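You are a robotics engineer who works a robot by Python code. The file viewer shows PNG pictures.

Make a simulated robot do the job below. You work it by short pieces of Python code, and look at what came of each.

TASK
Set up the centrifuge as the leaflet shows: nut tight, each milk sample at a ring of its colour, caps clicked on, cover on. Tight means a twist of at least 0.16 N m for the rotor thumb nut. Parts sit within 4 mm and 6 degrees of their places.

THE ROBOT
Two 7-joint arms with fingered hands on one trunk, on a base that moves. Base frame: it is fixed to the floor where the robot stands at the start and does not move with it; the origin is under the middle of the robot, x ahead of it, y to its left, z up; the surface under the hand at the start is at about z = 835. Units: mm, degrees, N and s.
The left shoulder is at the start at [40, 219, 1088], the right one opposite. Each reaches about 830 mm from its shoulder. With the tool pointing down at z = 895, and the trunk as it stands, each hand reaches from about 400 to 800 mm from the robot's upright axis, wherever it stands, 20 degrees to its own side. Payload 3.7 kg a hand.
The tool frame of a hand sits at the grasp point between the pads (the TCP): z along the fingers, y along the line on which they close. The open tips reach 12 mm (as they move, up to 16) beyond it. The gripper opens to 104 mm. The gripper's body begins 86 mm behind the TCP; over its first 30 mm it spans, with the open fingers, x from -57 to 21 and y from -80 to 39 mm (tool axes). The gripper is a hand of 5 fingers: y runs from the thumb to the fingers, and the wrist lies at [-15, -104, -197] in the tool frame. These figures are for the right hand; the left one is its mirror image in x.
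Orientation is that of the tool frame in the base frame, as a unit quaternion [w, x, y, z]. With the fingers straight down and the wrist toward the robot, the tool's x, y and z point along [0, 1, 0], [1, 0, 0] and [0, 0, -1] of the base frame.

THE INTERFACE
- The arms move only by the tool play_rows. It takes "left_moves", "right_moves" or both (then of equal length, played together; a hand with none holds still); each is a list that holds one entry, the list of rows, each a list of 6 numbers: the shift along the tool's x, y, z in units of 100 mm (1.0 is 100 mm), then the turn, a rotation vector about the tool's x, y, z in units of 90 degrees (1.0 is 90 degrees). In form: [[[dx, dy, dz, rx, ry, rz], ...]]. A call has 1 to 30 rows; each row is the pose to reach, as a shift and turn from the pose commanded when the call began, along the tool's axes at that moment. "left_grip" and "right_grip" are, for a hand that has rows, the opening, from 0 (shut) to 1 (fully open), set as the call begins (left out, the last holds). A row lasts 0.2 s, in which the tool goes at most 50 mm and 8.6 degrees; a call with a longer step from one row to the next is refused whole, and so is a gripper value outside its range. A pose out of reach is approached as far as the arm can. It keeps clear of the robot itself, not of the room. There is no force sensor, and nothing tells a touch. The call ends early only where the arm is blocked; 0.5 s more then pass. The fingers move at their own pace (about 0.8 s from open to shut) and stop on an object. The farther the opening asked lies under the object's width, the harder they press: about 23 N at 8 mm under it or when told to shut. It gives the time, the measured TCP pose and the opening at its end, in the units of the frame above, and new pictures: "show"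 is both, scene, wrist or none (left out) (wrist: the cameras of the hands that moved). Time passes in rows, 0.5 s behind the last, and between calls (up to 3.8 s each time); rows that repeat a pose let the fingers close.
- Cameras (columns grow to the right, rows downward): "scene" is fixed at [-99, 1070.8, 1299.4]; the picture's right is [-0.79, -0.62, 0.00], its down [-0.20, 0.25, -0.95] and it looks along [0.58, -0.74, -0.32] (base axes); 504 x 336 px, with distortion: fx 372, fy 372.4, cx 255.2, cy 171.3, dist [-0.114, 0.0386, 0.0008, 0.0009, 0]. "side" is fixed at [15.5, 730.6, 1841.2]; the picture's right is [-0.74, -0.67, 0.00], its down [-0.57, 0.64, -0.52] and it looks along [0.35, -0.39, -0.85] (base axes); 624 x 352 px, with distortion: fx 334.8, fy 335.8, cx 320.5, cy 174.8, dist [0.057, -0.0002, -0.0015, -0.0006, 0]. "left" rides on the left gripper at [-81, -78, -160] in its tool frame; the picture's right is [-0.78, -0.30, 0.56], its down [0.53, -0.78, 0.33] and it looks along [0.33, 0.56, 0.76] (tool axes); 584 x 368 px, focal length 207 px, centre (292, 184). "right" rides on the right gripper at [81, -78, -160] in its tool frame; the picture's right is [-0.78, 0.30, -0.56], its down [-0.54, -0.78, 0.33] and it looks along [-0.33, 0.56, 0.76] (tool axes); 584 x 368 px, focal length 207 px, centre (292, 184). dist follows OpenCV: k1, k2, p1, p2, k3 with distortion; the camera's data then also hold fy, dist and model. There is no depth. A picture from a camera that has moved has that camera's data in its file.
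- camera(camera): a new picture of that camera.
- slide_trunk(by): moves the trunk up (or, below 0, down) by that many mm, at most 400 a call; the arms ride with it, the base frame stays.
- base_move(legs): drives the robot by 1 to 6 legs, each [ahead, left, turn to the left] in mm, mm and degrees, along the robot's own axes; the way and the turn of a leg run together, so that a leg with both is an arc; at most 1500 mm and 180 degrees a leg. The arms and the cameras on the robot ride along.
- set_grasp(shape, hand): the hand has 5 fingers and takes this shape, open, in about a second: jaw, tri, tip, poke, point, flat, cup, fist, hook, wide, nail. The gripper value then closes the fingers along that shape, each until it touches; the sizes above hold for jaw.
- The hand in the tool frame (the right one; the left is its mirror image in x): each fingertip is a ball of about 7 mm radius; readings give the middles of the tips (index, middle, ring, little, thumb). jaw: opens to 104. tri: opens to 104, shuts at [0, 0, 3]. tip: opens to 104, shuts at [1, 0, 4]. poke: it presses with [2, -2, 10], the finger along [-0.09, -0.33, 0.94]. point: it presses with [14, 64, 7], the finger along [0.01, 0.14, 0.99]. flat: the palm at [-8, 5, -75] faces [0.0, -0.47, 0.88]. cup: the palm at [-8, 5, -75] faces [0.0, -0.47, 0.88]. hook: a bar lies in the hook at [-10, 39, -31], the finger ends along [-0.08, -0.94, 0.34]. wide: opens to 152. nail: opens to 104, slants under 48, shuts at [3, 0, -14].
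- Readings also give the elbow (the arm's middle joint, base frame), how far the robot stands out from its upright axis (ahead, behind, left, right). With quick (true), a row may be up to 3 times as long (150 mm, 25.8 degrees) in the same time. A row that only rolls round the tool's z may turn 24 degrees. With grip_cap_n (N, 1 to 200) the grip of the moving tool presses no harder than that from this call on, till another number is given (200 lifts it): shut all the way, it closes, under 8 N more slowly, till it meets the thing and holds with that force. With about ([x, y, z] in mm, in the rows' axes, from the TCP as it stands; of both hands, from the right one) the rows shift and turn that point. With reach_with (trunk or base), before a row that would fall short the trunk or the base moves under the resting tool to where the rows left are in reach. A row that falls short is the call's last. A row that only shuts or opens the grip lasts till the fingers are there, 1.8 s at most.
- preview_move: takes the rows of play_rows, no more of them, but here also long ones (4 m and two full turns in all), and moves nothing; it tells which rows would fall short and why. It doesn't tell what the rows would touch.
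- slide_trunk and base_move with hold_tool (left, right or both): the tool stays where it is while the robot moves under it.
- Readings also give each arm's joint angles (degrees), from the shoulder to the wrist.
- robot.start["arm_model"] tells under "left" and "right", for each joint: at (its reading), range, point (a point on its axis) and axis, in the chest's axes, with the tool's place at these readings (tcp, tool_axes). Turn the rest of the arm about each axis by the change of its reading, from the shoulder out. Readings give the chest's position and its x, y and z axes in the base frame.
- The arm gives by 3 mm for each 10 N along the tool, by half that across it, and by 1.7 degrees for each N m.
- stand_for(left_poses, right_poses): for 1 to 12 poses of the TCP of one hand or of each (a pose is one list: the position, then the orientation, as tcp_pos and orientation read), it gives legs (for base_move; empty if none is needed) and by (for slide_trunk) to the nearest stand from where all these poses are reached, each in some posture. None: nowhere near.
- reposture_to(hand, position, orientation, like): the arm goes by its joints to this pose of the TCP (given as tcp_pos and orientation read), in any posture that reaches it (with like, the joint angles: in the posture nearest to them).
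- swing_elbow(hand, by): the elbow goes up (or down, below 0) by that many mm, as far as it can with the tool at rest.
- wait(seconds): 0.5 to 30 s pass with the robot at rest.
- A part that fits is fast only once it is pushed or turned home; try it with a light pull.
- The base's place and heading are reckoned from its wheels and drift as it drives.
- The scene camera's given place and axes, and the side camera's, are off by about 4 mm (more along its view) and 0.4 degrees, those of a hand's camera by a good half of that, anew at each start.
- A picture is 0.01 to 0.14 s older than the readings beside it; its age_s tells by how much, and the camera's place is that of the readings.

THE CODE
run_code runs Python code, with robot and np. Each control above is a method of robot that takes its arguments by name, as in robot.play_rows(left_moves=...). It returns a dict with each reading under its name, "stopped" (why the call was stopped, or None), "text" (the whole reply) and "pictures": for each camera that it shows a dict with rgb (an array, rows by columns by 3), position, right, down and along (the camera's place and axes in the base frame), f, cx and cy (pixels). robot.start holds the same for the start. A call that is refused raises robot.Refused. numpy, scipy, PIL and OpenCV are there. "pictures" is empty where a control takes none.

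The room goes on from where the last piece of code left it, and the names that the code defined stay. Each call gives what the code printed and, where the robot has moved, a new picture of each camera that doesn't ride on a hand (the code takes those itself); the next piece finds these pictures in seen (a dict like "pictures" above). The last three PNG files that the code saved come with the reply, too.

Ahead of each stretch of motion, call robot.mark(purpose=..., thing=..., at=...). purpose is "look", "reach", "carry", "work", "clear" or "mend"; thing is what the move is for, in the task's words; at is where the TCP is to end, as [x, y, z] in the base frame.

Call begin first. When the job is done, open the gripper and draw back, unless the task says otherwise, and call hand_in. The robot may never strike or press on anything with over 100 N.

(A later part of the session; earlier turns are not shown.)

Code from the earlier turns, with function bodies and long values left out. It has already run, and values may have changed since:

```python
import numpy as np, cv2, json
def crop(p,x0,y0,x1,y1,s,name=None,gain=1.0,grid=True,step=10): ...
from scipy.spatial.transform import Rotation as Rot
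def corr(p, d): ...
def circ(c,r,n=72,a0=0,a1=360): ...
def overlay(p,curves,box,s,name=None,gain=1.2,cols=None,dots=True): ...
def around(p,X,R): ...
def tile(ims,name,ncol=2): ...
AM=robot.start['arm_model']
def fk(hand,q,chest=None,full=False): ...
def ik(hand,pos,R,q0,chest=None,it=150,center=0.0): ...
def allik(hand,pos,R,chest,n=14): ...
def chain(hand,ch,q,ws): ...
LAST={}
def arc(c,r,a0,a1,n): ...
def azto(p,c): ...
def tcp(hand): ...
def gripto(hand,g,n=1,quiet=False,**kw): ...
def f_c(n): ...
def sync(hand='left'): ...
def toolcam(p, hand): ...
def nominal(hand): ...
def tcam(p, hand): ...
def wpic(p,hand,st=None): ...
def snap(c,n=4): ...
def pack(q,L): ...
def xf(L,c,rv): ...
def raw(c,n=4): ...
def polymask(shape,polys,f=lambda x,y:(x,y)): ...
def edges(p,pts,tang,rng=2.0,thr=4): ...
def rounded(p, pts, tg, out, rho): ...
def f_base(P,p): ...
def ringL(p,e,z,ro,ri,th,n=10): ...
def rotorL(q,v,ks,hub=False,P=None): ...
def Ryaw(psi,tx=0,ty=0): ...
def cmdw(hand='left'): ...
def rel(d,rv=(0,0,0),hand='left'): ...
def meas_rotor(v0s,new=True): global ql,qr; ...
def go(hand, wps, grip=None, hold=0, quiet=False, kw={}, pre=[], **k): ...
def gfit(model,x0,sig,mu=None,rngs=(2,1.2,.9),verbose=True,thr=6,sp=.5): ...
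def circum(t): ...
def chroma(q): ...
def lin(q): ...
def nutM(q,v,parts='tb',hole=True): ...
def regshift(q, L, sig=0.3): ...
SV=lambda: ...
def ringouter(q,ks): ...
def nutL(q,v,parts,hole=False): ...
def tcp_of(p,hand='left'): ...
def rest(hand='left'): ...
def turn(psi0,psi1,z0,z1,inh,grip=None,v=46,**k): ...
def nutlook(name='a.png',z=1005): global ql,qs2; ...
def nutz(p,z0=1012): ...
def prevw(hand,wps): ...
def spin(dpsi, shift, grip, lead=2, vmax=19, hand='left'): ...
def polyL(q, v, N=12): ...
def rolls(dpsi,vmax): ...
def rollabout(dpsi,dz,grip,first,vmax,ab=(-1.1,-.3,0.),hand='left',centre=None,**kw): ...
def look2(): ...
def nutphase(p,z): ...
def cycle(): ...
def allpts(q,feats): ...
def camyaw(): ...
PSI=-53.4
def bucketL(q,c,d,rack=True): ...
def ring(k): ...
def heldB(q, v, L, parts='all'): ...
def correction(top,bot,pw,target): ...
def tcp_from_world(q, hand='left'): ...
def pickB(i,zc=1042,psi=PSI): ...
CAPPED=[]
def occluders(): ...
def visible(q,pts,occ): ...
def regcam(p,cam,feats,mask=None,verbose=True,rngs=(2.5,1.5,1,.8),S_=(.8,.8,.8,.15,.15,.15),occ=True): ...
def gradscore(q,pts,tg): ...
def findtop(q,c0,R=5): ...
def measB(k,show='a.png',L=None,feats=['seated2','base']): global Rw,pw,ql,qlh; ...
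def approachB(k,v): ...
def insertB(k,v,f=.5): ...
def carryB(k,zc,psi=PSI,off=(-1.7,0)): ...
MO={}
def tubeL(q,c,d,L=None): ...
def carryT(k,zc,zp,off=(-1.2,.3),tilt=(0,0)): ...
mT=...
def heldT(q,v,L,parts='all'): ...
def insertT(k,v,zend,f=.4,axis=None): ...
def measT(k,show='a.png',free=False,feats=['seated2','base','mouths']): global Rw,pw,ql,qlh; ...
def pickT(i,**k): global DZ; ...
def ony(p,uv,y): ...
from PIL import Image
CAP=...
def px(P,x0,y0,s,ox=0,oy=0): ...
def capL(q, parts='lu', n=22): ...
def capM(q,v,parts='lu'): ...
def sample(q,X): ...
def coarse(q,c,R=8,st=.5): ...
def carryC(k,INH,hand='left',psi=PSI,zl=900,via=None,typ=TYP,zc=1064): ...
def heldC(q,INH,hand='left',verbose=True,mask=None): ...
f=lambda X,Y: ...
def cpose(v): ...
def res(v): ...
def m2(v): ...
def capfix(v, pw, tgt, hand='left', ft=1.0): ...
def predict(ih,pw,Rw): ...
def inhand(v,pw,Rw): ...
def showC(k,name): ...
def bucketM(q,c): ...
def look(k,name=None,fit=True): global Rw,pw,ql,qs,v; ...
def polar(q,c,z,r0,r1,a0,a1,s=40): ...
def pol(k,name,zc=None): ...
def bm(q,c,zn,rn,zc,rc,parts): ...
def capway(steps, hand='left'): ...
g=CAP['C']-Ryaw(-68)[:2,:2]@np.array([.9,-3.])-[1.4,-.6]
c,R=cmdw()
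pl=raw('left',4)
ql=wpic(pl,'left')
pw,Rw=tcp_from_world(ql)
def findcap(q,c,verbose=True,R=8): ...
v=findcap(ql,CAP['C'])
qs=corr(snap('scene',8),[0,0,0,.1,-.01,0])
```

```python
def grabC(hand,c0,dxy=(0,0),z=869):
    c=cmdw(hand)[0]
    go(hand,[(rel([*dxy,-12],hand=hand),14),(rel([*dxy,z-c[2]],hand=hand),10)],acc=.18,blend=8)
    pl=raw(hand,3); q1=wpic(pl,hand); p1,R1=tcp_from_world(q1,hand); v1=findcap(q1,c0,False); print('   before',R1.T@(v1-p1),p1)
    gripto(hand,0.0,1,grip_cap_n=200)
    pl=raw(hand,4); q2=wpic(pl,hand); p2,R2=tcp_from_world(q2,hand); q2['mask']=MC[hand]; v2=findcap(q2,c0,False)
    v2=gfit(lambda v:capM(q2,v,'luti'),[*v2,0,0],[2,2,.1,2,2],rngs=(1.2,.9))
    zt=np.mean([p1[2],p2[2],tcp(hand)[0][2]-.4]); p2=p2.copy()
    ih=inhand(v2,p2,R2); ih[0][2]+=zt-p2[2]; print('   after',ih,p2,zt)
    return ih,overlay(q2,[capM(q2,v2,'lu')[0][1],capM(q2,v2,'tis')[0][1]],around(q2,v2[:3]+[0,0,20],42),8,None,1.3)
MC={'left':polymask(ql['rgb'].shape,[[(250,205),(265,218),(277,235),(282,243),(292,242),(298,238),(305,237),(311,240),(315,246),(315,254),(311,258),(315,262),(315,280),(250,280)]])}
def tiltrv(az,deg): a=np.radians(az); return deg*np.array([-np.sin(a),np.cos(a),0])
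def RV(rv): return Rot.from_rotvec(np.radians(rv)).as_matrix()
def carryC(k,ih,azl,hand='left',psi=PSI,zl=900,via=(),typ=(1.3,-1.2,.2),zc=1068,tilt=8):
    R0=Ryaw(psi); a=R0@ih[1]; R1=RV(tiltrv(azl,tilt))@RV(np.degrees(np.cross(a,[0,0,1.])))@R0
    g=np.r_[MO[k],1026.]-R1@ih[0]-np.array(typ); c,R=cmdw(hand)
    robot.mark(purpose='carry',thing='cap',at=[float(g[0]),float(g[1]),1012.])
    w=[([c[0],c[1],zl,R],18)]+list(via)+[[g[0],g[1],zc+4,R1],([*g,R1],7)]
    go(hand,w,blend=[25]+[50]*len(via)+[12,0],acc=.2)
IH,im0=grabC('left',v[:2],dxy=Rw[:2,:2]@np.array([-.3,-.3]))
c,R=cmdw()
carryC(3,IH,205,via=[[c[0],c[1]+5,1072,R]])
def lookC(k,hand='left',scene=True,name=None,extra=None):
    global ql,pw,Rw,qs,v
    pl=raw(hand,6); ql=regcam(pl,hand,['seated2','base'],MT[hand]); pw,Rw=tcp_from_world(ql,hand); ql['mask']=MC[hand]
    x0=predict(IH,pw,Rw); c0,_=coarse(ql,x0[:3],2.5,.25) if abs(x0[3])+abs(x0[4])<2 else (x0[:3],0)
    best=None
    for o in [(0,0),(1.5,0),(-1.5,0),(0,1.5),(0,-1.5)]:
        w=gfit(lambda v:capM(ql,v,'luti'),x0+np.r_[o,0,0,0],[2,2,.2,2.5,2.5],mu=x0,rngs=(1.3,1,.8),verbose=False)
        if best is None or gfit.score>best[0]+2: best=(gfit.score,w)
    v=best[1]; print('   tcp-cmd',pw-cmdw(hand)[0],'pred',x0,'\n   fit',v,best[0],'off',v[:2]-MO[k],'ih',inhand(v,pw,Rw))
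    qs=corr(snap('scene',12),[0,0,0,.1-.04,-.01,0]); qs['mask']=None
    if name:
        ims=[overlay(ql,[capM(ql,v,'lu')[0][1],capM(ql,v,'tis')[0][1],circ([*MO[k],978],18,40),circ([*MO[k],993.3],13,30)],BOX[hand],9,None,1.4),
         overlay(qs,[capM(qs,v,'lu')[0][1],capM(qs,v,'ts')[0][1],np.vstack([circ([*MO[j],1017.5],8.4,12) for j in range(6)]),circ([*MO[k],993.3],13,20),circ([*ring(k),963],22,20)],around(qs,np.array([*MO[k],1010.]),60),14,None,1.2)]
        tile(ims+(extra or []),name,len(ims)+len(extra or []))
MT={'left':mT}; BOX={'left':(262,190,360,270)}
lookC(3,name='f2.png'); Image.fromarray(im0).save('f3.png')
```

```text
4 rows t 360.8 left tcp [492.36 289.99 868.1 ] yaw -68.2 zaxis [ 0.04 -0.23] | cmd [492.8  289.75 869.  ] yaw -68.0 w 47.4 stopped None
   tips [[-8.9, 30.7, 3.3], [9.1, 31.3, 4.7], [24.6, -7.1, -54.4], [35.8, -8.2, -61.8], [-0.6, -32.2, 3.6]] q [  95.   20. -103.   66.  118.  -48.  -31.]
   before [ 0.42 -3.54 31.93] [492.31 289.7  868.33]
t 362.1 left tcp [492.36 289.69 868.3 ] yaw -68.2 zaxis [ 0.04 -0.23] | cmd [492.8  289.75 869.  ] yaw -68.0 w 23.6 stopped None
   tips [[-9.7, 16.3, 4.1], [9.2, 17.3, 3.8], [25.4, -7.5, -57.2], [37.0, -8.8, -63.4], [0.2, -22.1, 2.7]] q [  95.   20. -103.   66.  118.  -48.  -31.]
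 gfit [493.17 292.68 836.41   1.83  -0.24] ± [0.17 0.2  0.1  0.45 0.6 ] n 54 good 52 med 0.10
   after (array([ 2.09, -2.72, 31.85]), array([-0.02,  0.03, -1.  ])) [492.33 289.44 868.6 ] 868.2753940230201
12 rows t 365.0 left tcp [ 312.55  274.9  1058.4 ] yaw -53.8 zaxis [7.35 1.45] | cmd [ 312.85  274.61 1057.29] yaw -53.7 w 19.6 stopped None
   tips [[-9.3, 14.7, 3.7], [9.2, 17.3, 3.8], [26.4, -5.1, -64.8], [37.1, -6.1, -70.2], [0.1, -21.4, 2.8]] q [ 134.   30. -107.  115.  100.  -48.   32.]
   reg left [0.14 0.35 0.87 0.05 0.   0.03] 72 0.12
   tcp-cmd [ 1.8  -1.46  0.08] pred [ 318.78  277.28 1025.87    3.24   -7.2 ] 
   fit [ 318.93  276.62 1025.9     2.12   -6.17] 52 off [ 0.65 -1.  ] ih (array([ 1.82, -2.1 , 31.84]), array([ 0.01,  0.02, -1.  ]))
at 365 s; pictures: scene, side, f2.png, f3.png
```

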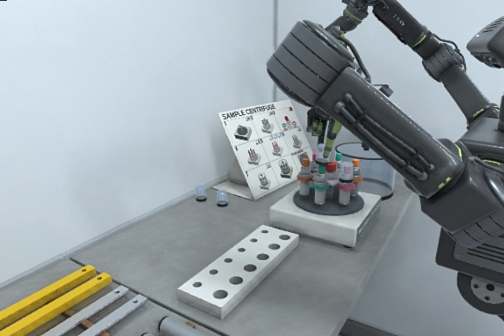

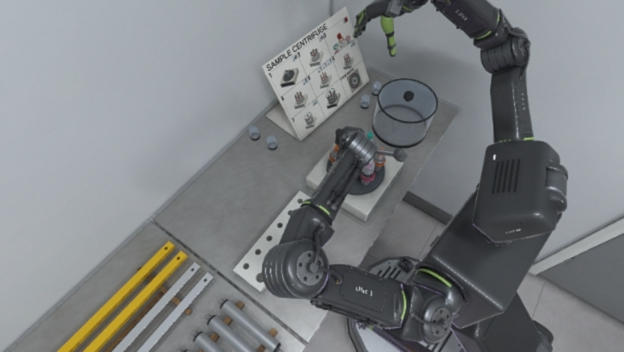

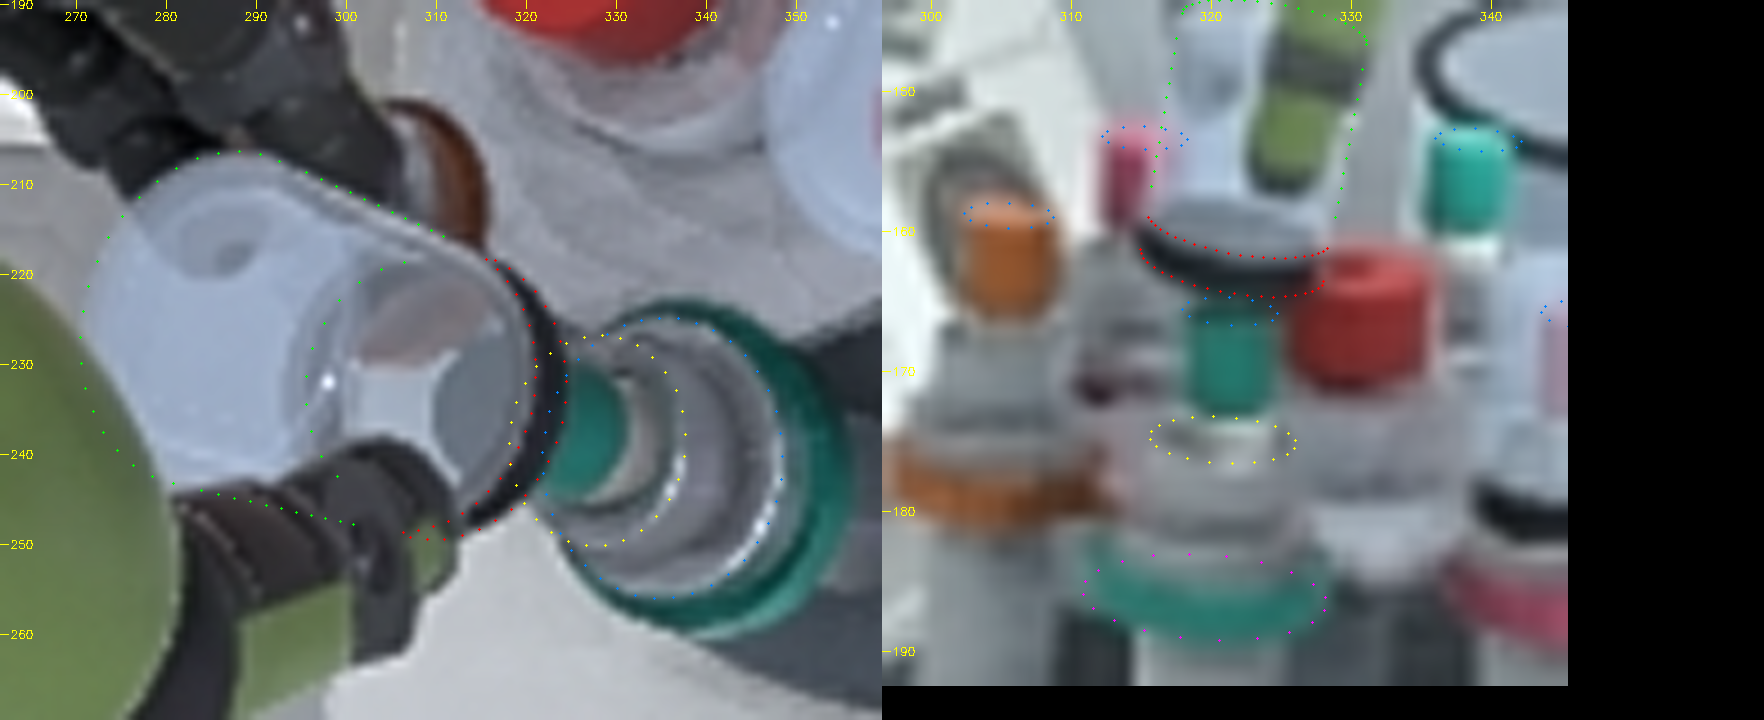

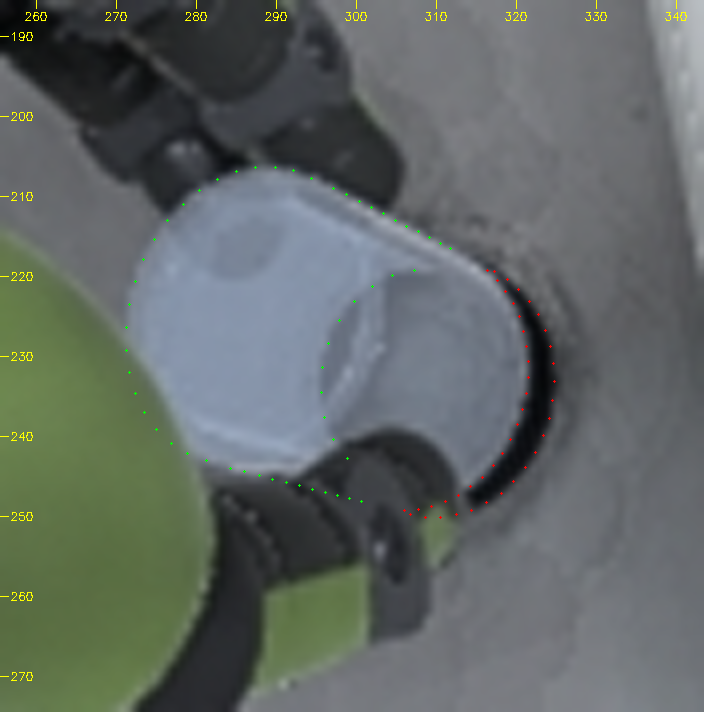

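```python
def tohook(k,azl,hand='left',z=995.6,dl=1.5,tilt=8):
    u=np.array([np.cos(np.radians(azl)),np.sin(np.radians(azl))]); rv=tiltrv(azl,tilt)-np.r_[v[3:5],0]
    dev=(pw-cmdw(hand)[0])-TYPH[hand]; dev[2]=0
    d=np.r_[MO[k]+dl*u,z]-(pw+RV(rv)@(v[:3]-pw))+.4*dev; print('   d',d,rv)
    d0=np.r_[MO[k],0]-(pw+RV(rv)@(v[:3]-pw))+.4*dev
    go(hand,[(rel([d0[0],d0[1],-4],rv,hand),7),(rel([d[0],d[1],d[2]+8],rv,hand),9),(rel(d,rv,hand),5)],acc=.13,blend=[2,3,0])
TYPH={'left':np.array([1.3,-1.3,.2])}
IH=inhand(v,pw,Rw)
tohook(3,200); lookC(3,name='f4.png')
```

```text
d [ -2.6    0.08 -30.44] [ 0.62 -1.34  0.  ]
5 rows t 366.3 left tcp [ 310.55  274.81 1026.9 ] yaw -54.0 zaxis [8.54 1.83] | cmd [ 310.25  274.69 1026.85] yaw -53.8 w 19.6 stopped None
   tips [[-9.3, 14.7, 3.7], [9.2, 17.3, 3.8], [26.4, -5.1, -64.8], [37.1, -6.1, -70.2], [0.1, -21.4, 2.8]] q [ 134.   30. -111.  119.   93.  -45.   38.]
   reg left [ 0.4  -0.38  0.77  0.08  0.02 -0.04] 59 0.17
   tcp-cmd [ 1.53 -0.61  0.12] pred [316.74 277.76 995.61   2.5   -7.39] 
   fit [316.69 277.86 995.62   2.58  -7.17] 49 off [-1.59  0.24] ih (array([ 1.85, -2.2 , 31.82]), array([ 0.01,  0.03, -1.  ]))
at 366 s; pictures: scene, side, f4.png
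```

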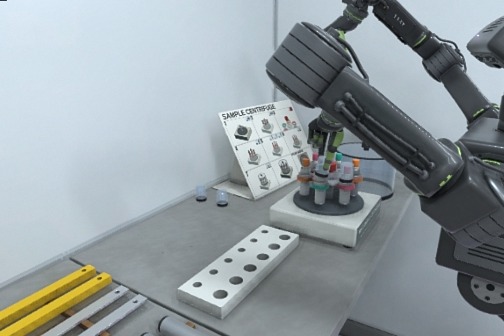

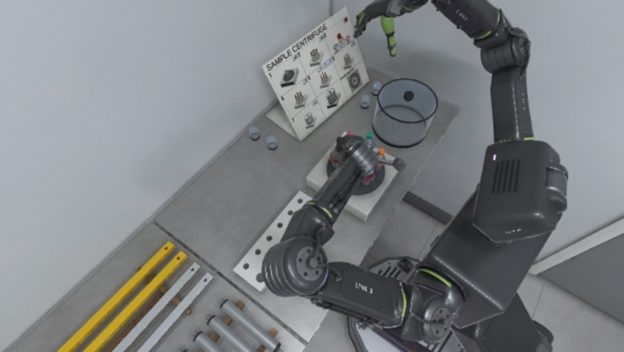

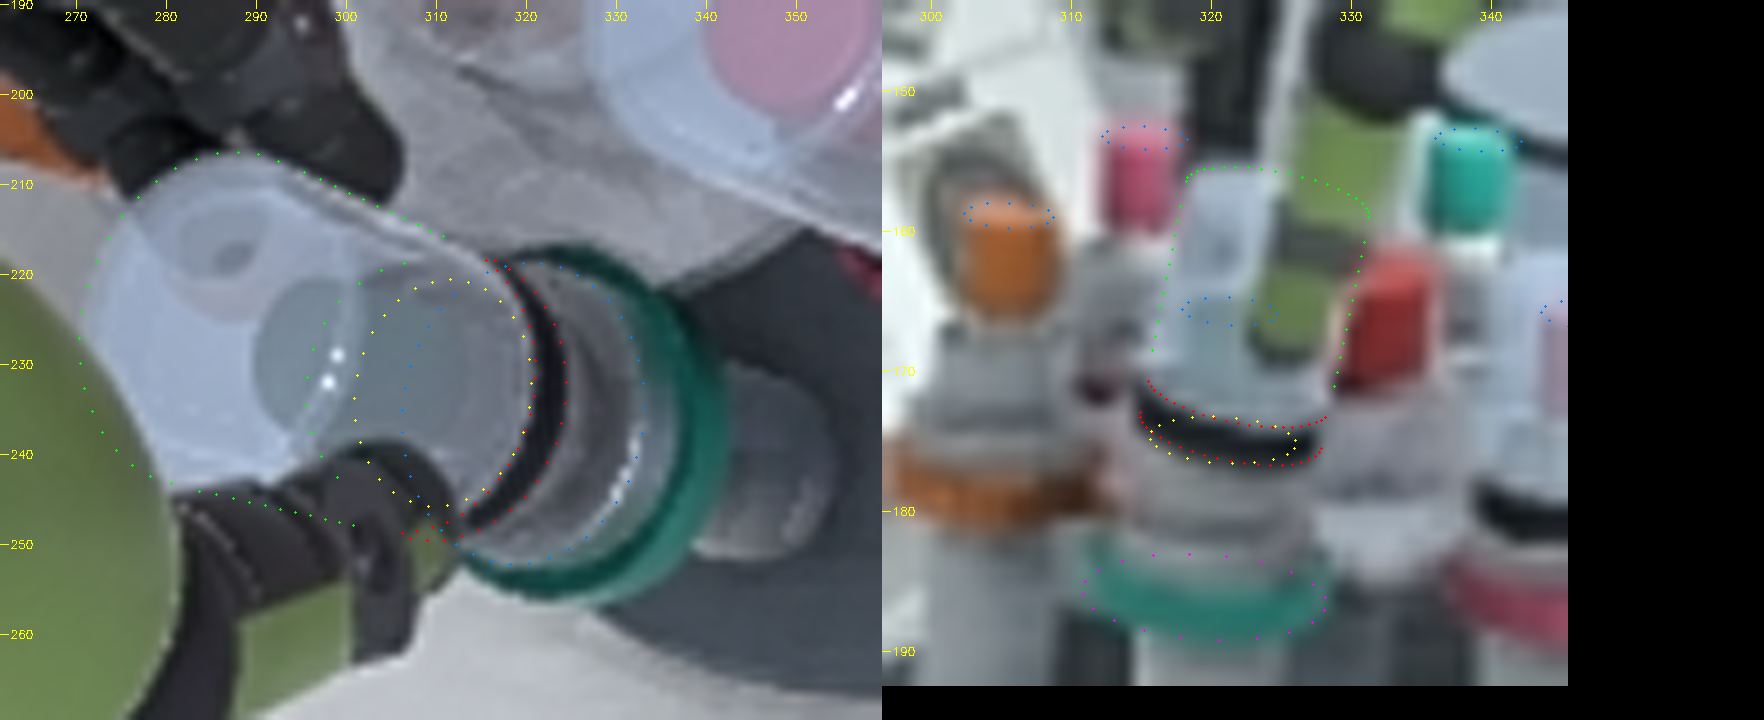

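```python
def hook(k,azl,hand='left',nk=None,dz=0):
    u=np.array([np.cos(np.radians(azl)),np.sin(np.radians(azl))]); n=MO[k] if nk is None else nk; w=[]
    for dl,z,ft,sp in[(1.1,994.6,0,2.),(-.8,993.9,0,1.6),(-1.7,990.4,.35,9),(-1.3,987.,1,14)]:
        d,rv=capfix(v,pw,np.r_[n+dl*u,z+dz],ft=ft); w.append((rel(d,rv,hand),sp))
    robot.mark(purpose='work',thing='cap',at=[float(x) for x in np.array(w[-1][0][:3])-[0,0,8]])
    go(hand,w,acc=.1,blend=.4)
IH=inhand(v,pw,Rw)
hook(3,200,nk=MO[3]+[.3,0]); lookC(3,name='f5.png')
```

```text
8 rows t 368.1 left tcp [ 317.45  275.2  1019.5 ] yaw -53.5 zaxis [ 1.74 -0.51] | cmd [ 317.32  276.31 1018.73] yaw -53.5 w 19.6 stopped None
   tips [[-9.3, 14.7, 3.7], [9.2, 17.3, 3.8], [26.4, -5.1, -64.8], [37.1, -6.1, -70.2], [0.1, -21.4, 2.8]] q [ 129.   31. -109.  114.  101.  -45.   31.]
   reg left [ 0.45 -0.02  0.3   0.03  0.12 -0.07] 59 0.15
   tcp-cmd [ 1.8  -1.72  0.52] pred [320.13 277.11 987.41   0.28  -0.1 ] 
   fit [320.19 277.02 987.41   0.12  -0.14] 48 off [ 1.91 -0.6 ] ih (array([ 1.84, -2.09, 31.82]), array([ 0.01,  0.02, -1.  ]))
at 368 s; pictures: scene, side, f5.png
```

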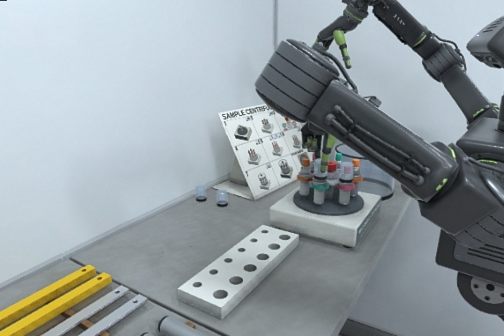

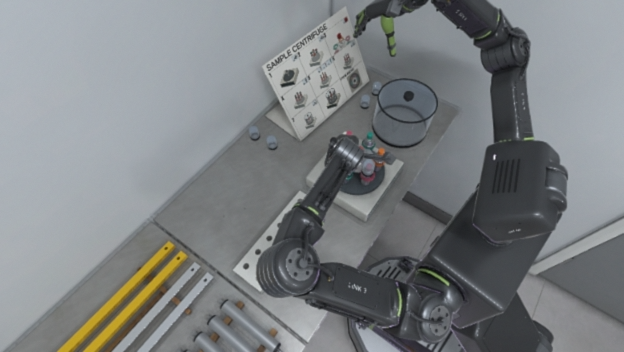

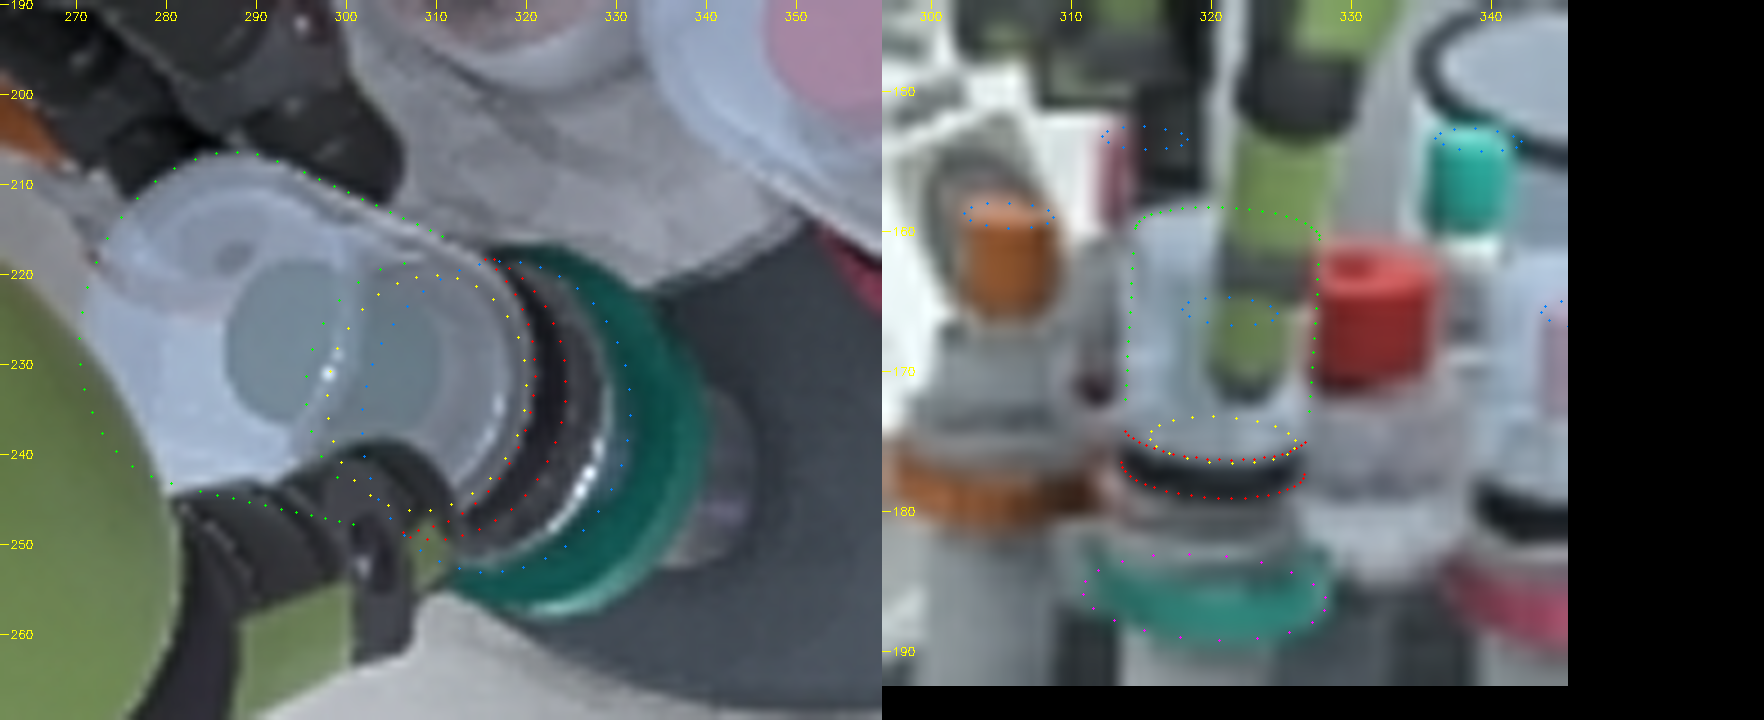

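```python
def press(k,hand='left',name=None,over=7.):
    s=(ring(k)-v[:2])*.5
    go(hand,[(rel([*s,978.7-v[2]+1],hand=hand),5),(rel([*s,978.7-v[2]-over],hand=hand),3)],acc=.1,blend=0,hold=1)
    pl=raw(hand,4); q=regcam(pl,hand,['seated2','base'],MT[hand]); p_,R_=tcp_from_world(q,hand)
    lag=.5*(p_[2]+tcp(hand)[0][2])-cmdw(hand)[0][2]; print('   lag %.1f'%lag,'cap z',predict(IH,p_,R_)[2])
    s1=raw('scene',10); ims=[crop(q,*BOX[hand],8,None,1.4),crop(s1,*around(qs,np.array([*MO[k],985.]),50),15,None,1.2)]
    go(hand,[(rel([0,0,lag+5.5],hand=hand),5)],acc=.1)
    pl=raw(hand,4); s1=raw('scene',10); ims+=[crop(pl,*BOX[hand],8,None,1.4),crop(s1,*around(qs,np.array([*MO[k],985.]),50),15,None,1.2)]
    tile(ims,name,2)
IH=inhand(v,pw,Rw); press(3,name='f6.png')
```

```text
6 rows t 369.4 left tcp [ 317.75  275.9  1010.9 ] yaw -53.5 zaxis [ 2.21 -0.84] | cmd [ 317.23  276.78 1003.02] yaw -53.5 w 19.9 stopped None
   tips [[-9.3, 14.7, 3.7], [9.2, 17.3, 3.8], [26.4, -5.1, -64.8], [37.1, -6.1, -70.2], [0.8, -21.8, 3.0]] q [ 128.   31. -110.  115.   98.  -44.   32.]
   reg left [ 0.62 -0.14  0.21 -0.09  0.16 -0.12] 58 0.21
   lag 7.6 cap z 978.5179858390785
3 rows t 370.4 left tcp [ 316.75  277.   1015.6 ] yaw -53.5 zaxis [ 1.59 -0.44] | cmd [ 317.23  276.78 1016.13] yaw -53.5 w 19.7 stopped None
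   tips [[-9.3, 14.7, 3.7], [9.2, 17.3, 3.8], [26.4, -5.1, -64.8], [37.1, -6.1, -70.2], [-0.2, -20.9, 2.4]] q [ 129.   31. -110.  114.  101.  -45.   31.]
at 370 s; pictures: scene, side, f6.png
```

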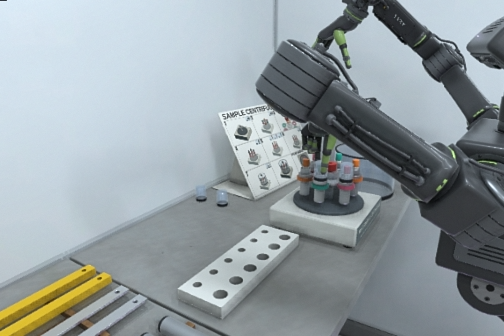

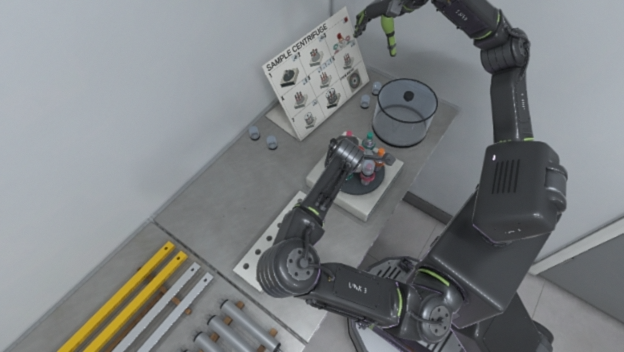

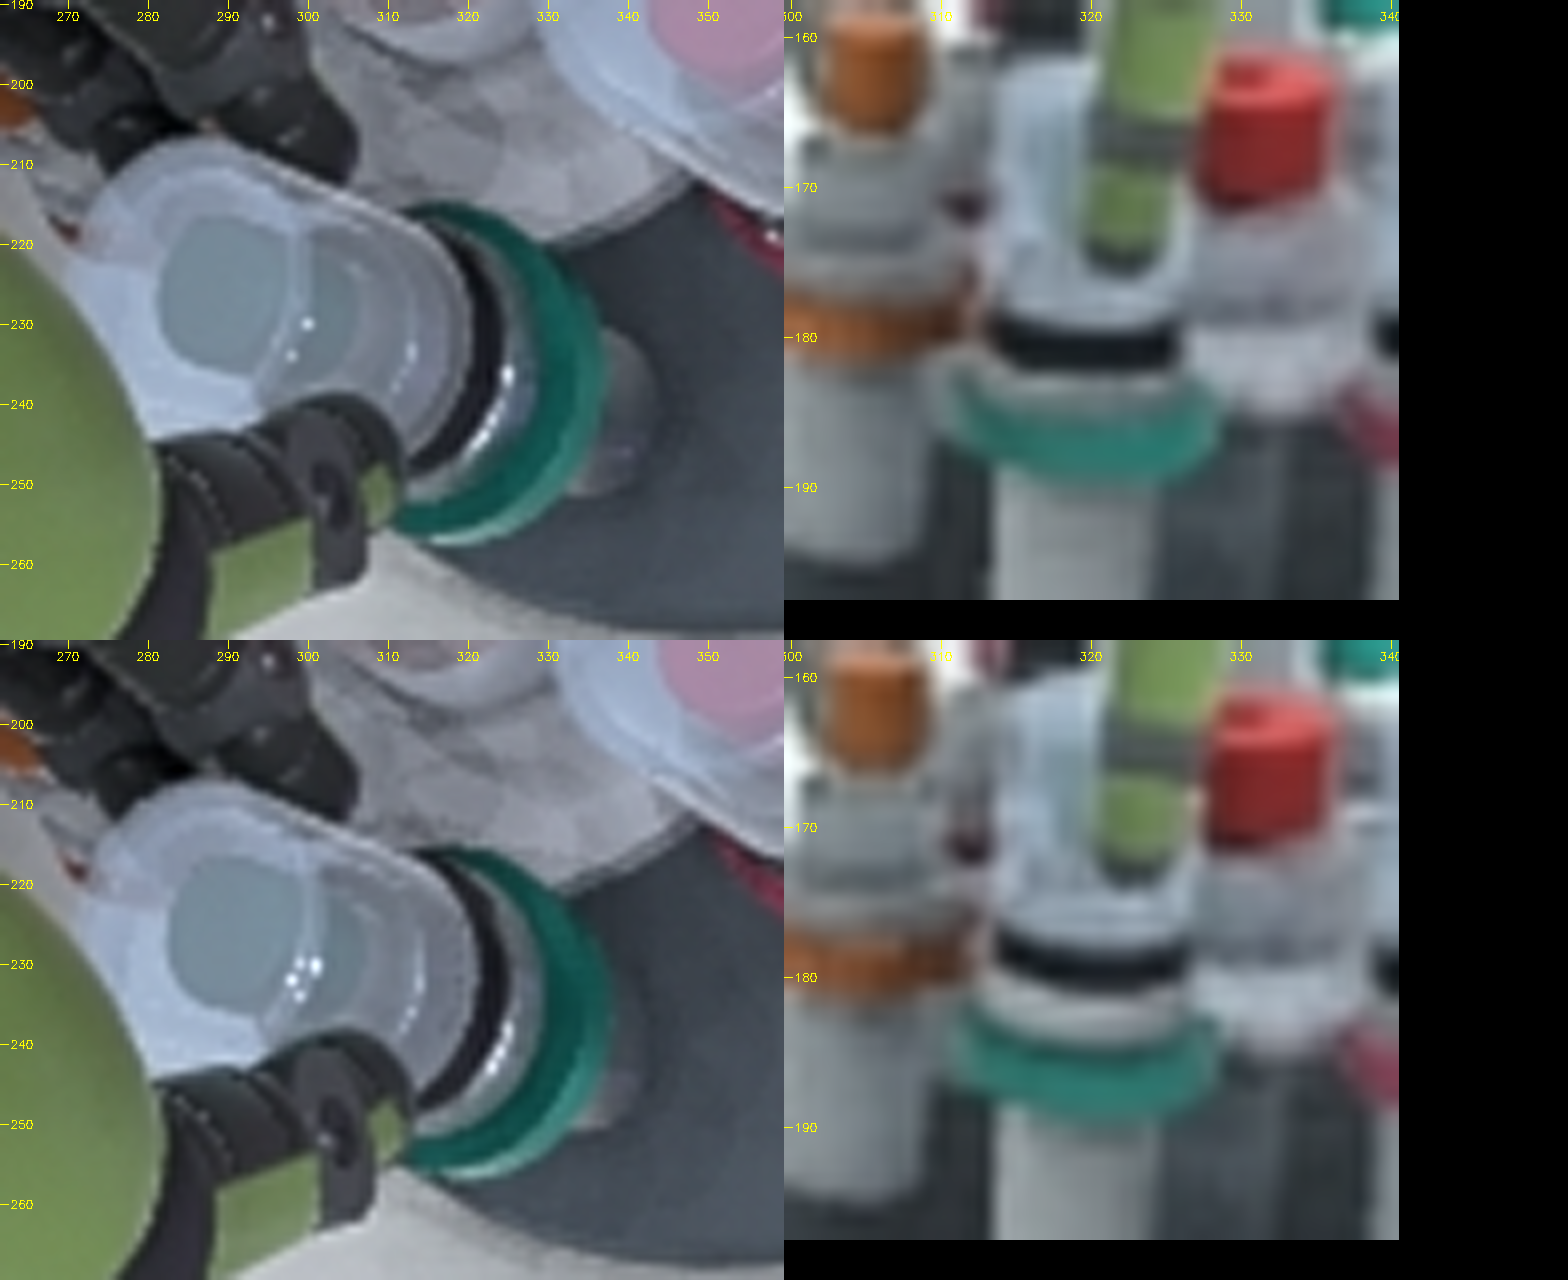

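```python
print(AM['right']['range'])
qR=np.array(LAST['right_joint angles']); qL=np.array(LAST['left_joint angles'])
ch1=np.array(LAST['chest position']); ch2=np.array([-12.,245,1086.5])
for nm,ch in(('st1',ch1),('st2',ch2)):
    print(nm,'left')
    chain('left',ch,qL,[('B',[640,302,869,-20]),('B',[640,302,869,-40]),('B',[640,302,869,-53]),('r2',[380,250,1010,-53.4]),('A',[720,315,869,-10]),('A',[720,315,869,-25]),('r1',[387,187,1010,-53.4])])
    print(nm,'right, present posture')
    chain('right',ch,qR,[('hi',[450,0,1100,0]),('F',[519,-170,869,10]),('F',[519,-170,869,25]),('hi',[400,50,1070,6]),('r5',[273,173,1010,6.6]),('r0',[334,146,1010,6.6]),('E',[510,-81,869,0]),('E',[510,-81,869,-40]),('E',[510,-81,869,-60]),('kn',[345,-90,992,0]),('up',[345,-90,1190,6]),('up',[327,212,1190,20]),('dn',[327,212,1054,20])])
    print(nm,'right, other posture')
    s_=allik('right',[510,-81,869],Ryaw(66),ch,20); print([ (round(m),q.round(0).tolist()) for m,q,e in s_[:4]])
    chain('right',ch,s_[0][1],[('E',[510,-81,869,66]),('r5',[273,173,1010,66.6]),('F',[519,-170,869,25]),('r0',[334,146,1010,66.6]),('kn',[345,-90,992,30]),('up',[345,-90,1190,30]),('up',[327,212,1190,60]),('dn',[327,212,1054,60])])
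```

```text
[[-66.0, 170.0], [-23.0, 147.0], [-147.0, 147.0], [2.0, 144.0], [-164.0, 164.0], [-115.0, 115.0], [-172.0, 172.0]]
st1 left
  B        -20 [ 87. -13. -90.   2.  94. -51.  -7.] err 18.9 mg 0 [ 247.  410. 1071.]
  B        -40 [ 86. -10. -78.   2.  98. -56. -35.] err 40.7 mg 0 [ 251.  425. 1070.]
  B        -53 [ 86.  -9. -72.   2.  99. -62. -50.] err 59.5 mg 0 [ 253.  432. 1070.]
  r2       -53.4 [ 130.  -23.  -83.    2.   89. -108. -137.] err 382.1 mg 0 [ 159.  357. 1270.]
  A        -10 [ 84.  -6. -92.  13.  82. -52.  13.] err 123.7 mg 11 [ 254.  446. 1050.]
  A        -25 [ 82.  -4. -85.  13.  90. -52. -10.] err 134.4 mg 11 [ 255.  455. 1047.]
  r1       -53.4 [103.  14. -84.  88.  87. -65.  25.] err 0.0 mg 37 [ 248.  555. 1156.]
st1 right, present posture
  hi       0 [ 118.   52.  -91.   90.  -96.   82. -142.] err 0.0 mg 30 [ 128. -177. 1185.]
  F        10 [  82.   58.  -79.   61.  -90.   54. -172.] err 28.6 mg 0 [ 127. -197. 1063.]
  F        25 [  75.   50.  -59.   46.  -89.   67. -172.] err 74.7 mg 0 [ 154. -172. 1041.]
  hi       6 [ 116.   55.  -88.  106.  -96.   82. -134.] err 0.0 mg 33 [ 119. -189. 1172.]
  r5       6.6 [121.  44. -94. 135. -98.  84. -95.] err 0.0 mg 9 [ 149. -147. 1210.]
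  r0       6.6 [ 118.   48.  -96.  125. -101.   79. -107.] err 0.0 mg 19 [ 145. -161. 1191.]
  E        0 [  95.   57. -102.   81. -104.   50. -149.] err 0.0 mg 23 [ 131. -194. 1100.]
  E        -40 [  96.   49. -104.   82. -121.   73.  -99.] err 0.0 mg 42 [ 165. -165. 1107.]
  E        -60 [  96.   42. -105.   76. -120.   84.  -83.] err 0.0 mg 31 [ 190. -137. 1109.]
  kn       0 [ 110.   83.  -91.  116. -100.   75. -145.] err 0.0 mg 27 [  -0. -251. 1107.]
  up       6 [ 133.   65.  -87.   90.  -84.   97. -160.] err 0.0 mg 12 [  52. -219. 1189.]
  up       20 [ 132.   33.  -85.   98.  -78.   87. -130.] err 0.0 mg 28 [ 147.  -94. 1274.]
  dn       20 [ 122.   39.  -93.  118.  -92.   75. -117.] err 0.0 mg 26 [ 164. -121. 1223.]
st1 right, other posture
[(34, [82.0, 41.0, -73.0, 37.0, -68.0, 81.0, 106.0]), (34, [82.0, 41.0, -72.0, 37.0, -69.0, 81.0, 106.0]), (32, [80.0, 41.0, -65.0, 37.0, -74.0, 83.0, 107.0]), (32, [80.0, 41.0, -65.0, 37.0, -74.0, 83.0, 107.0])]
  E        66 [ 82.  41. -73.  37. -68.  81. 106.] err 0.0 mg 34 [ 192. -134. 1058.]
  r5       66.6 [ 140.   51. -124.  123.  -56.   45.  172.] err 0.0 mg 0 [  88. -175. 1242.]
  F        25 [  93.   55. -100.   51.  -62.   53.  143.] err 0.0 mg 29 [ 141. -187. 1092.]
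  r0       66.6 [ 125.   53. -112.  110.  -58.   54.  163.] err 0.0 mg 9 [ 116. -179. 1201.]
  kn       30 [108.  83. -90. 106. -79.  70. 172.] err 3.2 mg 0 [  -2. -251. 1104.]
  up       30 [ 141.   65. -101.   81.  -66.   91.  172.] err 0.8 mg 0 [  42. -217. 1203.]
  up       60 [ 149.   32. -117.   90.  -36.   64.  169.] err 0.0 mg 3 [  92.  -94. 1320.]
  dn       60 [ 148.   34. -132.  109.  -40.   40.  168.] err 0.0 mg 4 [  99. -103. 1309.]
st2 left
  B        -20 [ 88.  20. -90.  67.  69. -56.  33.] err 0.0 mg 43 [ 332.  552. 1075.]
  B        -40 [ 85.  20. -85.  60.  85. -54.  -0.] err 0.0 mg 43 [ 332.  552. 1064.]
  B        -53 [ 84.  18. -80.  52.  94. -58. -23.] err 0.0 mg 41 [ 334.  540. 1057.]
  r2       -53.4 [102.  35. -79. 119.  87. -70.  35.] err 0.0 mg 25 [ 293.  627. 1146.]
  A        -10 [ 87.   2. -86.  26.  74. -54.  18.] err 0.0 mg 24 [ 345.  451. 1072.]
  A        -25 [ 86.  -3. -73.  13.  80. -54. -13.] err 0.0 mg 11 [ 344.  429. 1072.]
  r1       -53.4 [ 98.  22. -75. 111.  81. -74.  39.] err 0.0 mg 33 [ 325.  564. 1133.]
st2 right, present posture
  hi       0 [ 124.   58.  -91.  110.  -93.   87. -128.] err 0.0 mg 28 [ 182. -234. 1191.]
  F        10 [  93.   74.  -97.   92.  -96.   49. -169.] err 0.0 mg 3 [ 135. -276. 1089.]
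  F        25 [  67.   71.  -63.   85.  -89.   58. -172.] err 38.9 mg 0 [ 143. -270. 1048.]
  hi       6 [ 123.   58.  -89.  124.  -92.   86. -119.] err 0.0 mg 20 [ 184. -234. 1187.]
  r5       6.6 [132.  33. -92. 144. -88.  83. -74.] err 6.2 mg 0 [ 233. -133. 1273.]
  r0       6.6 [127.  42. -97. 138. -95.  81. -88.] err 0.0 mg 6 [ 228. -173. 1237.]
  E        0 [  94.   68.  -99.  107. -117.   57. -132.] err 0.0 mg 37 [ 166. -263. 1093.]
  E        -40 [  95.   57. -100.  107. -126.   84.  -87.] err 0.0 mg 31 [ 215. -233. 1100.]
  E        -60 [ 102.   49. -110.  101. -119.   92.  -67.] err 0.0 mg 23 [ 245. -205. 1127.]
  kn       0 [ 108.   92.  -83.  136.  -98.   82. -135.] err 0.0 mg 8 [  38. -294. 1093.]
  up       6 [ 139.   71.  -83.  107.  -78.  104. -147.] err 0.0 mg 11 [ 106. -271. 1179.]
  up       20 [ 139.   30.  -82.  108.  -72.   88. -115.] err 0.0 mg 27 [ 213. -118. 1303.]
  dn       20 [129.  33. -91. 129. -88.  77. -99.] err 0.0 mg 15 [ 243. -131. 1263.]
st2 right, other posture
[(44, [96.0, 61.0, -103.0, 78.0, -54.0, 61.0, 120.0]), (39, [66.0, 58.0, -56.0, 78.0, -76.0, 76.0, 128.0]), (36, [62.0, 57.0, -50.0, 78.0, -79.0, 79.0, 128.0]), (36, [61.0, 57.0, -48.0, 78.0, 100.0, -79.0, -52.0])]
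  E        66 [ 91.  62. -95.  78. -58.  63. 122.] err 0.0 mg 50 [ 196. -246. 1088.]
  r5       66.6 [ 166.   35. -144.  139.  -34.   23.  167.] err 0.0 mg 3 [ 106. -149. 1342.]
  F        25 [  95.   73. -100.   86.  -78.   49.  164.] err 0.0 mg 8 [ 142. -273. 1093.]
  r0       66.6 [ 149.   47. -132.  128.  -52.   38.  172.] err 0.9 mg 0 [ 157. -200. 1273.]
  kn       30 [ 93.  94. -70. 126. -79.  71. 172.] err 20.2 mg 0 [  23. -294. 1094.]
  up       30 [ 152.   72. -103.  100.  -63.   95.  172.] err 23.5 mg 0 [  85. -273. 1186.]
  up       60 [ 165.   30. -124.  104.  -25.   55.  172.] err 3.0 mg 0 [ 112. -119. 1358.]
  dn       60 [ 166.   24. -141.  124.  -20.   26.  164.] err 0.0 mg 4 [ 115.  -92. 1370.]
at 370 s; pictures: none, as the robot has not moved
```

```python
ch2=np.array([5.,282,1086.5]); qn=np.array([85,45,-80,45,105,-75,-70.])
for nm,ch in(('st1',ch1),('st2',ch2)):
    print(nm,'right natural')
    chain('right',ch,qn,[('Ehi',[480,-60,1120,66]),('E',[510,-81,869,66]),('E',[510,-81,869,75]),('r5',[273,173,1010,66.6]),('r5',[273,173,1010,6.6]),('F',[519,-170,869,25]),('r0',[334,146,1010,66.6]),('r0',[334,146,1010,6.6]),('kn',[345,-90,992,20]),('up',[345,-90,1190,20]),('up',[327,212,1190,50]),('dn',[327,212,1054,50])])
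chain('left',ch2,qL,[('B',[640,302,869,-40]),('r2',[380,250,1010,-53.4]),('A',[720,315,869,-15]),('r1',[387,187,1010,-53.4])])
print(LAST['stands out'])
go('left',[(rel([0,0,-6.]),4)],acc=.1)
CAPPED.append(3); MO[3]=ring(3)+[.1,-.4]
robot.mark(purpose='clear',thing='cap',at=[535.,305.,990.])
c,R=cmdw()
go('left',[([c[0],c[1],1056,R],25),[470,305,1058,-44],[535,305,990,-40]],grip=.46,pre=[[0,0,0],[0,0,.5]],blend=[14,45,0],acc=.24)
```

```text
st1 right natural
  Ehi      66 [ 112.   35.  -81.   28.  116. -102.  -62.] err 0.0 mg 13 [ 192. -105. 1192.]
  E        66 [ 82.  41. -72.  37. 111. -81. -74.] err 0.0 mg 34 [ 192. -134. 1057.]
  E        75 [ 85.  33. -72.  20. 111. -90. -89.] err 0.0 mg 18 [ 218.  -96. 1067.]
  r5       66.6 [ 95.  54. -70. 123. 103. -72.   5.] err 0.0 mg 21 [ 142. -185. 1109.]
  r5       6.6 [120.  44. -93. 135.  82. -84.  85.] err 0.0 mg 9 [ 150. -147. 1207.]
  F        25 [ 81.  55. -76.  51. 101. -60. -34.] err 0.0 mg 49 [ 140. -186. 1059.]
  r0       66.6 [ 94.  53. -72. 110. 105. -73.  -8.] err 0.0 mg 34 [ 147. -181. 1107.]
  r0       6.6 [113.  48. -90. 125.  77. -83.  72.] err 0.0 mg 19 [ 151. -161. 1175.]
  kn       20 [106.  84. -87. 110.  93. -70.   8.] err 0.0 mg 34 [  -5. -252. 1102.]
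  up       20 [131.  66. -85.  85. 103. -96.   5.] err 0.0 mg 19 [  54. -219. 1185.]
  up       50 [126.  36. -81.  93. 113. -81.  16.] err 0.0 mg 34 [ 157. -109. 1248.]
  dn       50 [114.  44. -87. 112. 100. -67.  23.] err 0.0 mg 32 [ 164. -143. 1188.]
st2 right natural
  Ehi      66 [115.  60. -83.  72. 122. -95. -43.] err 0.0 mg 20 [ 204. -203. 1165.]
  E        66 [ 76.  66. -74.  78. 115. -72. -59.] err 0.0 mg 43 [ 190. -220. 1057.]
  E        75 [ 76.  62. -73.  73. 117. -78. -69.] err 0.0 mg 37 [ 205. -212. 1055.]
  r5       66.6 [ 98.  61. -65. 143. 106. -71.  21.] err 0.0 mg 1 [ 213. -207. 1120.]
  r5       6.6 [133.  43. -89. 144.  95. -85. 103.] err 46.9 mg 0 [ 225. -141. 1254.]
  F        25 [ 82.  76. -83.  83. 102. -53. -23.] err 0.0 mg 61 [ 138. -243. 1076.]
  r0       66.6 [ 99.  63. -72. 131. 108. -70.   5.] err 0.0 mg 13 [ 201. -215. 1117.]
  r0       6.6 [123.  51. -91. 144.  86. -86.  87.] err 0.0 mg 0 [ 224. -174. 1205.]
  kn       20 [105. 101. -80. 128.  98. -74.   9.] err 0.0 mg 16 [   5. -255. 1080.]
  up       20 [ 135.   77.  -78.  102.  108. -105.   14.] err 0.0 mg 10 [ 106. -244. 1155.]
  up       50 [131.  42. -75. 111. 118. -83.  31.] err 0.0 mg 32 [ 231. -136. 1254.]
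  dn       50 [119.  49. -82. 132. 101. -69.  40.] err 0.0 mg 12 [ 240. -165. 1198.]
  B        -40 [ 87.  18. -88.  64.  82. -53.   8.] err 0.0 mg 41 [ 352.  578. 1071.]
  r2       -53.4 [105.  28. -81. 119.  85. -69.  42.] err 0.0 mg 25 [ 323.  633. 1163.]
  A        -15 [ 87.   2. -88.  33.  75. -53.  20.] err 0.0 mg 25 [ 362.  491. 1074.]
  r1       -53.4 [104.  16. -81. 110.  82. -70.  45.] err 0.0 mg 34 [ 345.  570. 1165.]
[596.0, 387.0, 435.0, 449.0]
2 rows t 371.0 left tcp [ 317.55  276.6  1012.  ] yaw -53.5 zaxis [ 1.63 -0.55] | cmd [ 317.23  276.78 1010.13] yaw -53.5 w 19.7 stopped None
   tips [[-9.3, 14.7, 3.7], [9.2, 17.3, 3.8], [26.4, -5.1, -64.8], [37.1, -6.1, -70.2], [-0.2, -20.9, 2.4]] q [ 129.   31. -110.  115.  100.  -44.   32.]
12 rows t 374.8 left tcp [534.98 302.85 990.2 ] yaw -39.9 zaxis [0. 0.] | cmd [535. 305. 990.] yaw -40.0 w 48.2 stopped None
   tips [[-9.0, 31.2, 4.5], [9.2, 31.1, 3.6], [26.0, -7.3, -55.9], [36.3, -8.3, -62.4], [0.0, -31.9, 3.1]] q [ 110.   16. -108.   62.  110.  -52.    4.]
at 375 s; pictures: scene, side
```

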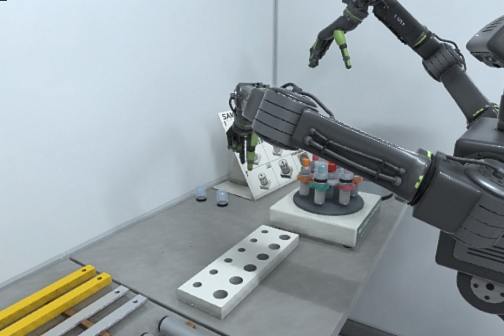

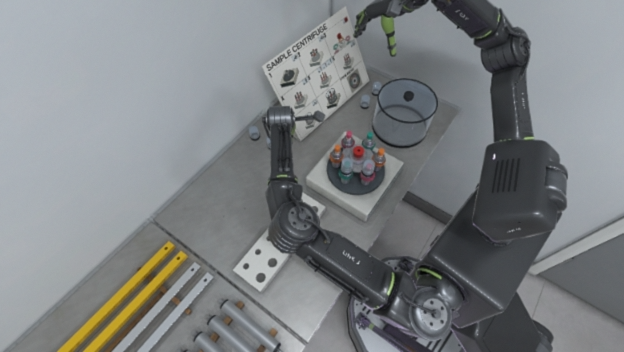

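```python
pr=raw('right',16); qr=regcam(pr,'right',['seated2','base'],None); qd=snap('side',16); qs=corr(snap('scene',16),[0,0,0,.06,-.01,0])
for k in (0,1,2,5):
    def m(v):
        az,d=azto(qr,v)
        return pack(qr,[arc([*v,977.5],17.8,az-130,az+130,40)] if d>60 else [arc([*v,977.5],17.8,0,360,40)])
    b=gfit(m,MO[k],[2,2],rngs=(1.2,1,.8),verbose=False); print(k,b,b-MO[k],b-ring(k)); MO[k]=.5*(MO[k]+b)
for c in 'ABEF':
    print(c,[(n,coarse(q,[*CAP[c],836.4],6)) for n,q in(('r',qr),('sd',qd))])
QR_OVER=qr
tile([crop(qr,0,190,180,368,5,None,1.3),overlay(qr,[circ([*CAP['E'],836.4],16.4,24),circ([*CAP['F'],836.4],16.4,24),circ([345,-90,836],103,60),circ([345,-90,976],103,60),circ([345,-90,1000],16,20)],(180,225,320,368),6,None,1.3)],'g1.png')
def track(hand,q,ws,ch=None,n=8):
    # follow poses by small IK steps without null-space motion
    ch=np.array(LAST['chest position']) if ch is None else ch
    for nm,w in ws:
        p0,R0=fk(hand,q,ch); p1=np.array(w[:3],float); R1=Ryaw(*w[3:]); rv=Rot.from_matrix(R0.T@R1).as_rotvec()
        for t in np.linspace(0,1,n+1)[1:]: q,err,mg,el=ik(hand,p0+(p1-p0)*t,R0@Rot.from_rotvec(rv*t).as_matrix(),q,ch,it=40)
        print('  %-6s'%nm,q.round(0),'err %.1f mg %.0f'%(err,mg),el.round(0))
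    return q
for like in([125,40,-100,45,120,-90,-45],[135,40,-120,45,140,-85,-45]):
    q,err,mg,el=ik('right',np.array([470.,-60,1140]),Ryaw(60),like,ch1); print(q.round(0),err,mg,el.round(0))
    track('right',q,[('E',[510,-81,869,66]),('r5',[273,173,1010,66.6]),('F',[519,-170,869,25]),('r0',[334,146,1010,66.6])])
print(LAST['left_elbow'])
```

```text
reg right [-0.02 -0.14  0.25 -0.04  0.06  0.06] 107 0.19
0 [333.98 146.28] [ 0.39 -0.13] [ 0.27 -0.22]
1 [387.07 186.71] [ 0.25 -0.1 ] [-0.14  1.41]
2 [380.47 250.64] [0.18 0.39] [ 0.11 -0.39]
5 [272.82 172.8 ] [-0.08 -0.28] [-0.54 -0.64]
A [('r', (array([719.1, 313.9, 836.4]), np.float32(38.3617))), ('sd', (array([719.1, 315.4, 836.4]), np.float32(16.044996)))]
B [('r', (array([639.3, 301. , 836.4]), np.float32(33.46007))), ('sd', (array([645.3, 304.5, 836.4]), np.float32(2.57927)))]
E [('r', (array([509.3, -81.7, 836.4]), np.float32(30.28194))), ('sd', (array([509.3, -80.7, 836.4]), np.float32(16.590353)))]
F [('r', (array([ 518. , -167.5,  836.4]), np.float32(37.64995))), ('sd', (array([ 518.5, -166.5,  836.4]), np.float32(14.048666)))]
[120.  39. -97.  37. 127. -95. -54.] 3.1167967530628254e-07 19.731462907407007 [ 168. -125. 1211.]
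  E      [ 90.  41. -96.  36. 131. -76. -78.] err 0.0 mg 33 [ 192. -134. 1084.]
  r5     [119.  56. -99. 123. 112. -57.   0.] err 0.0 mg 21 [ 113. -190. 1181.]
  F      [  94.   54. -104.   51.  121.  -52.  -38.] err 0.0 mg 43 [ 142. -185. 1098.]
  r0     [ 117.   54. -101.  110.  116.  -59.  -13.] err 0.0 mg 34 [ 124. -184. 1175.]
[ 126.   38. -118.   37.  143.  -91.  -58.] 1.01545949150431e-06 20.690163978557933 [ 159. -119. 1233.]
  E      [  96.   40. -116.   36.  148.  -73.  -82.] err 0.0 mg 16 [ 195. -129. 1105.]
  r5     [ 142.   50. -126.  123.  125.  -43.  -10.] err 0.0 mg 21 [  85. -171. 1251.]
  F      [ 104.   51. -127.   51.  139.  -47.  -44.] err 0.0 mg 20 [ 148. -177. 1128.]
  r0     [ 136.   49. -126.  110.  131.  -47.  -23.] err 0.0 mg 21 [ 104. -167. 1238.]
[235.8, 568.2, 1188.7]
at 375 s; pictures: g1.png
```

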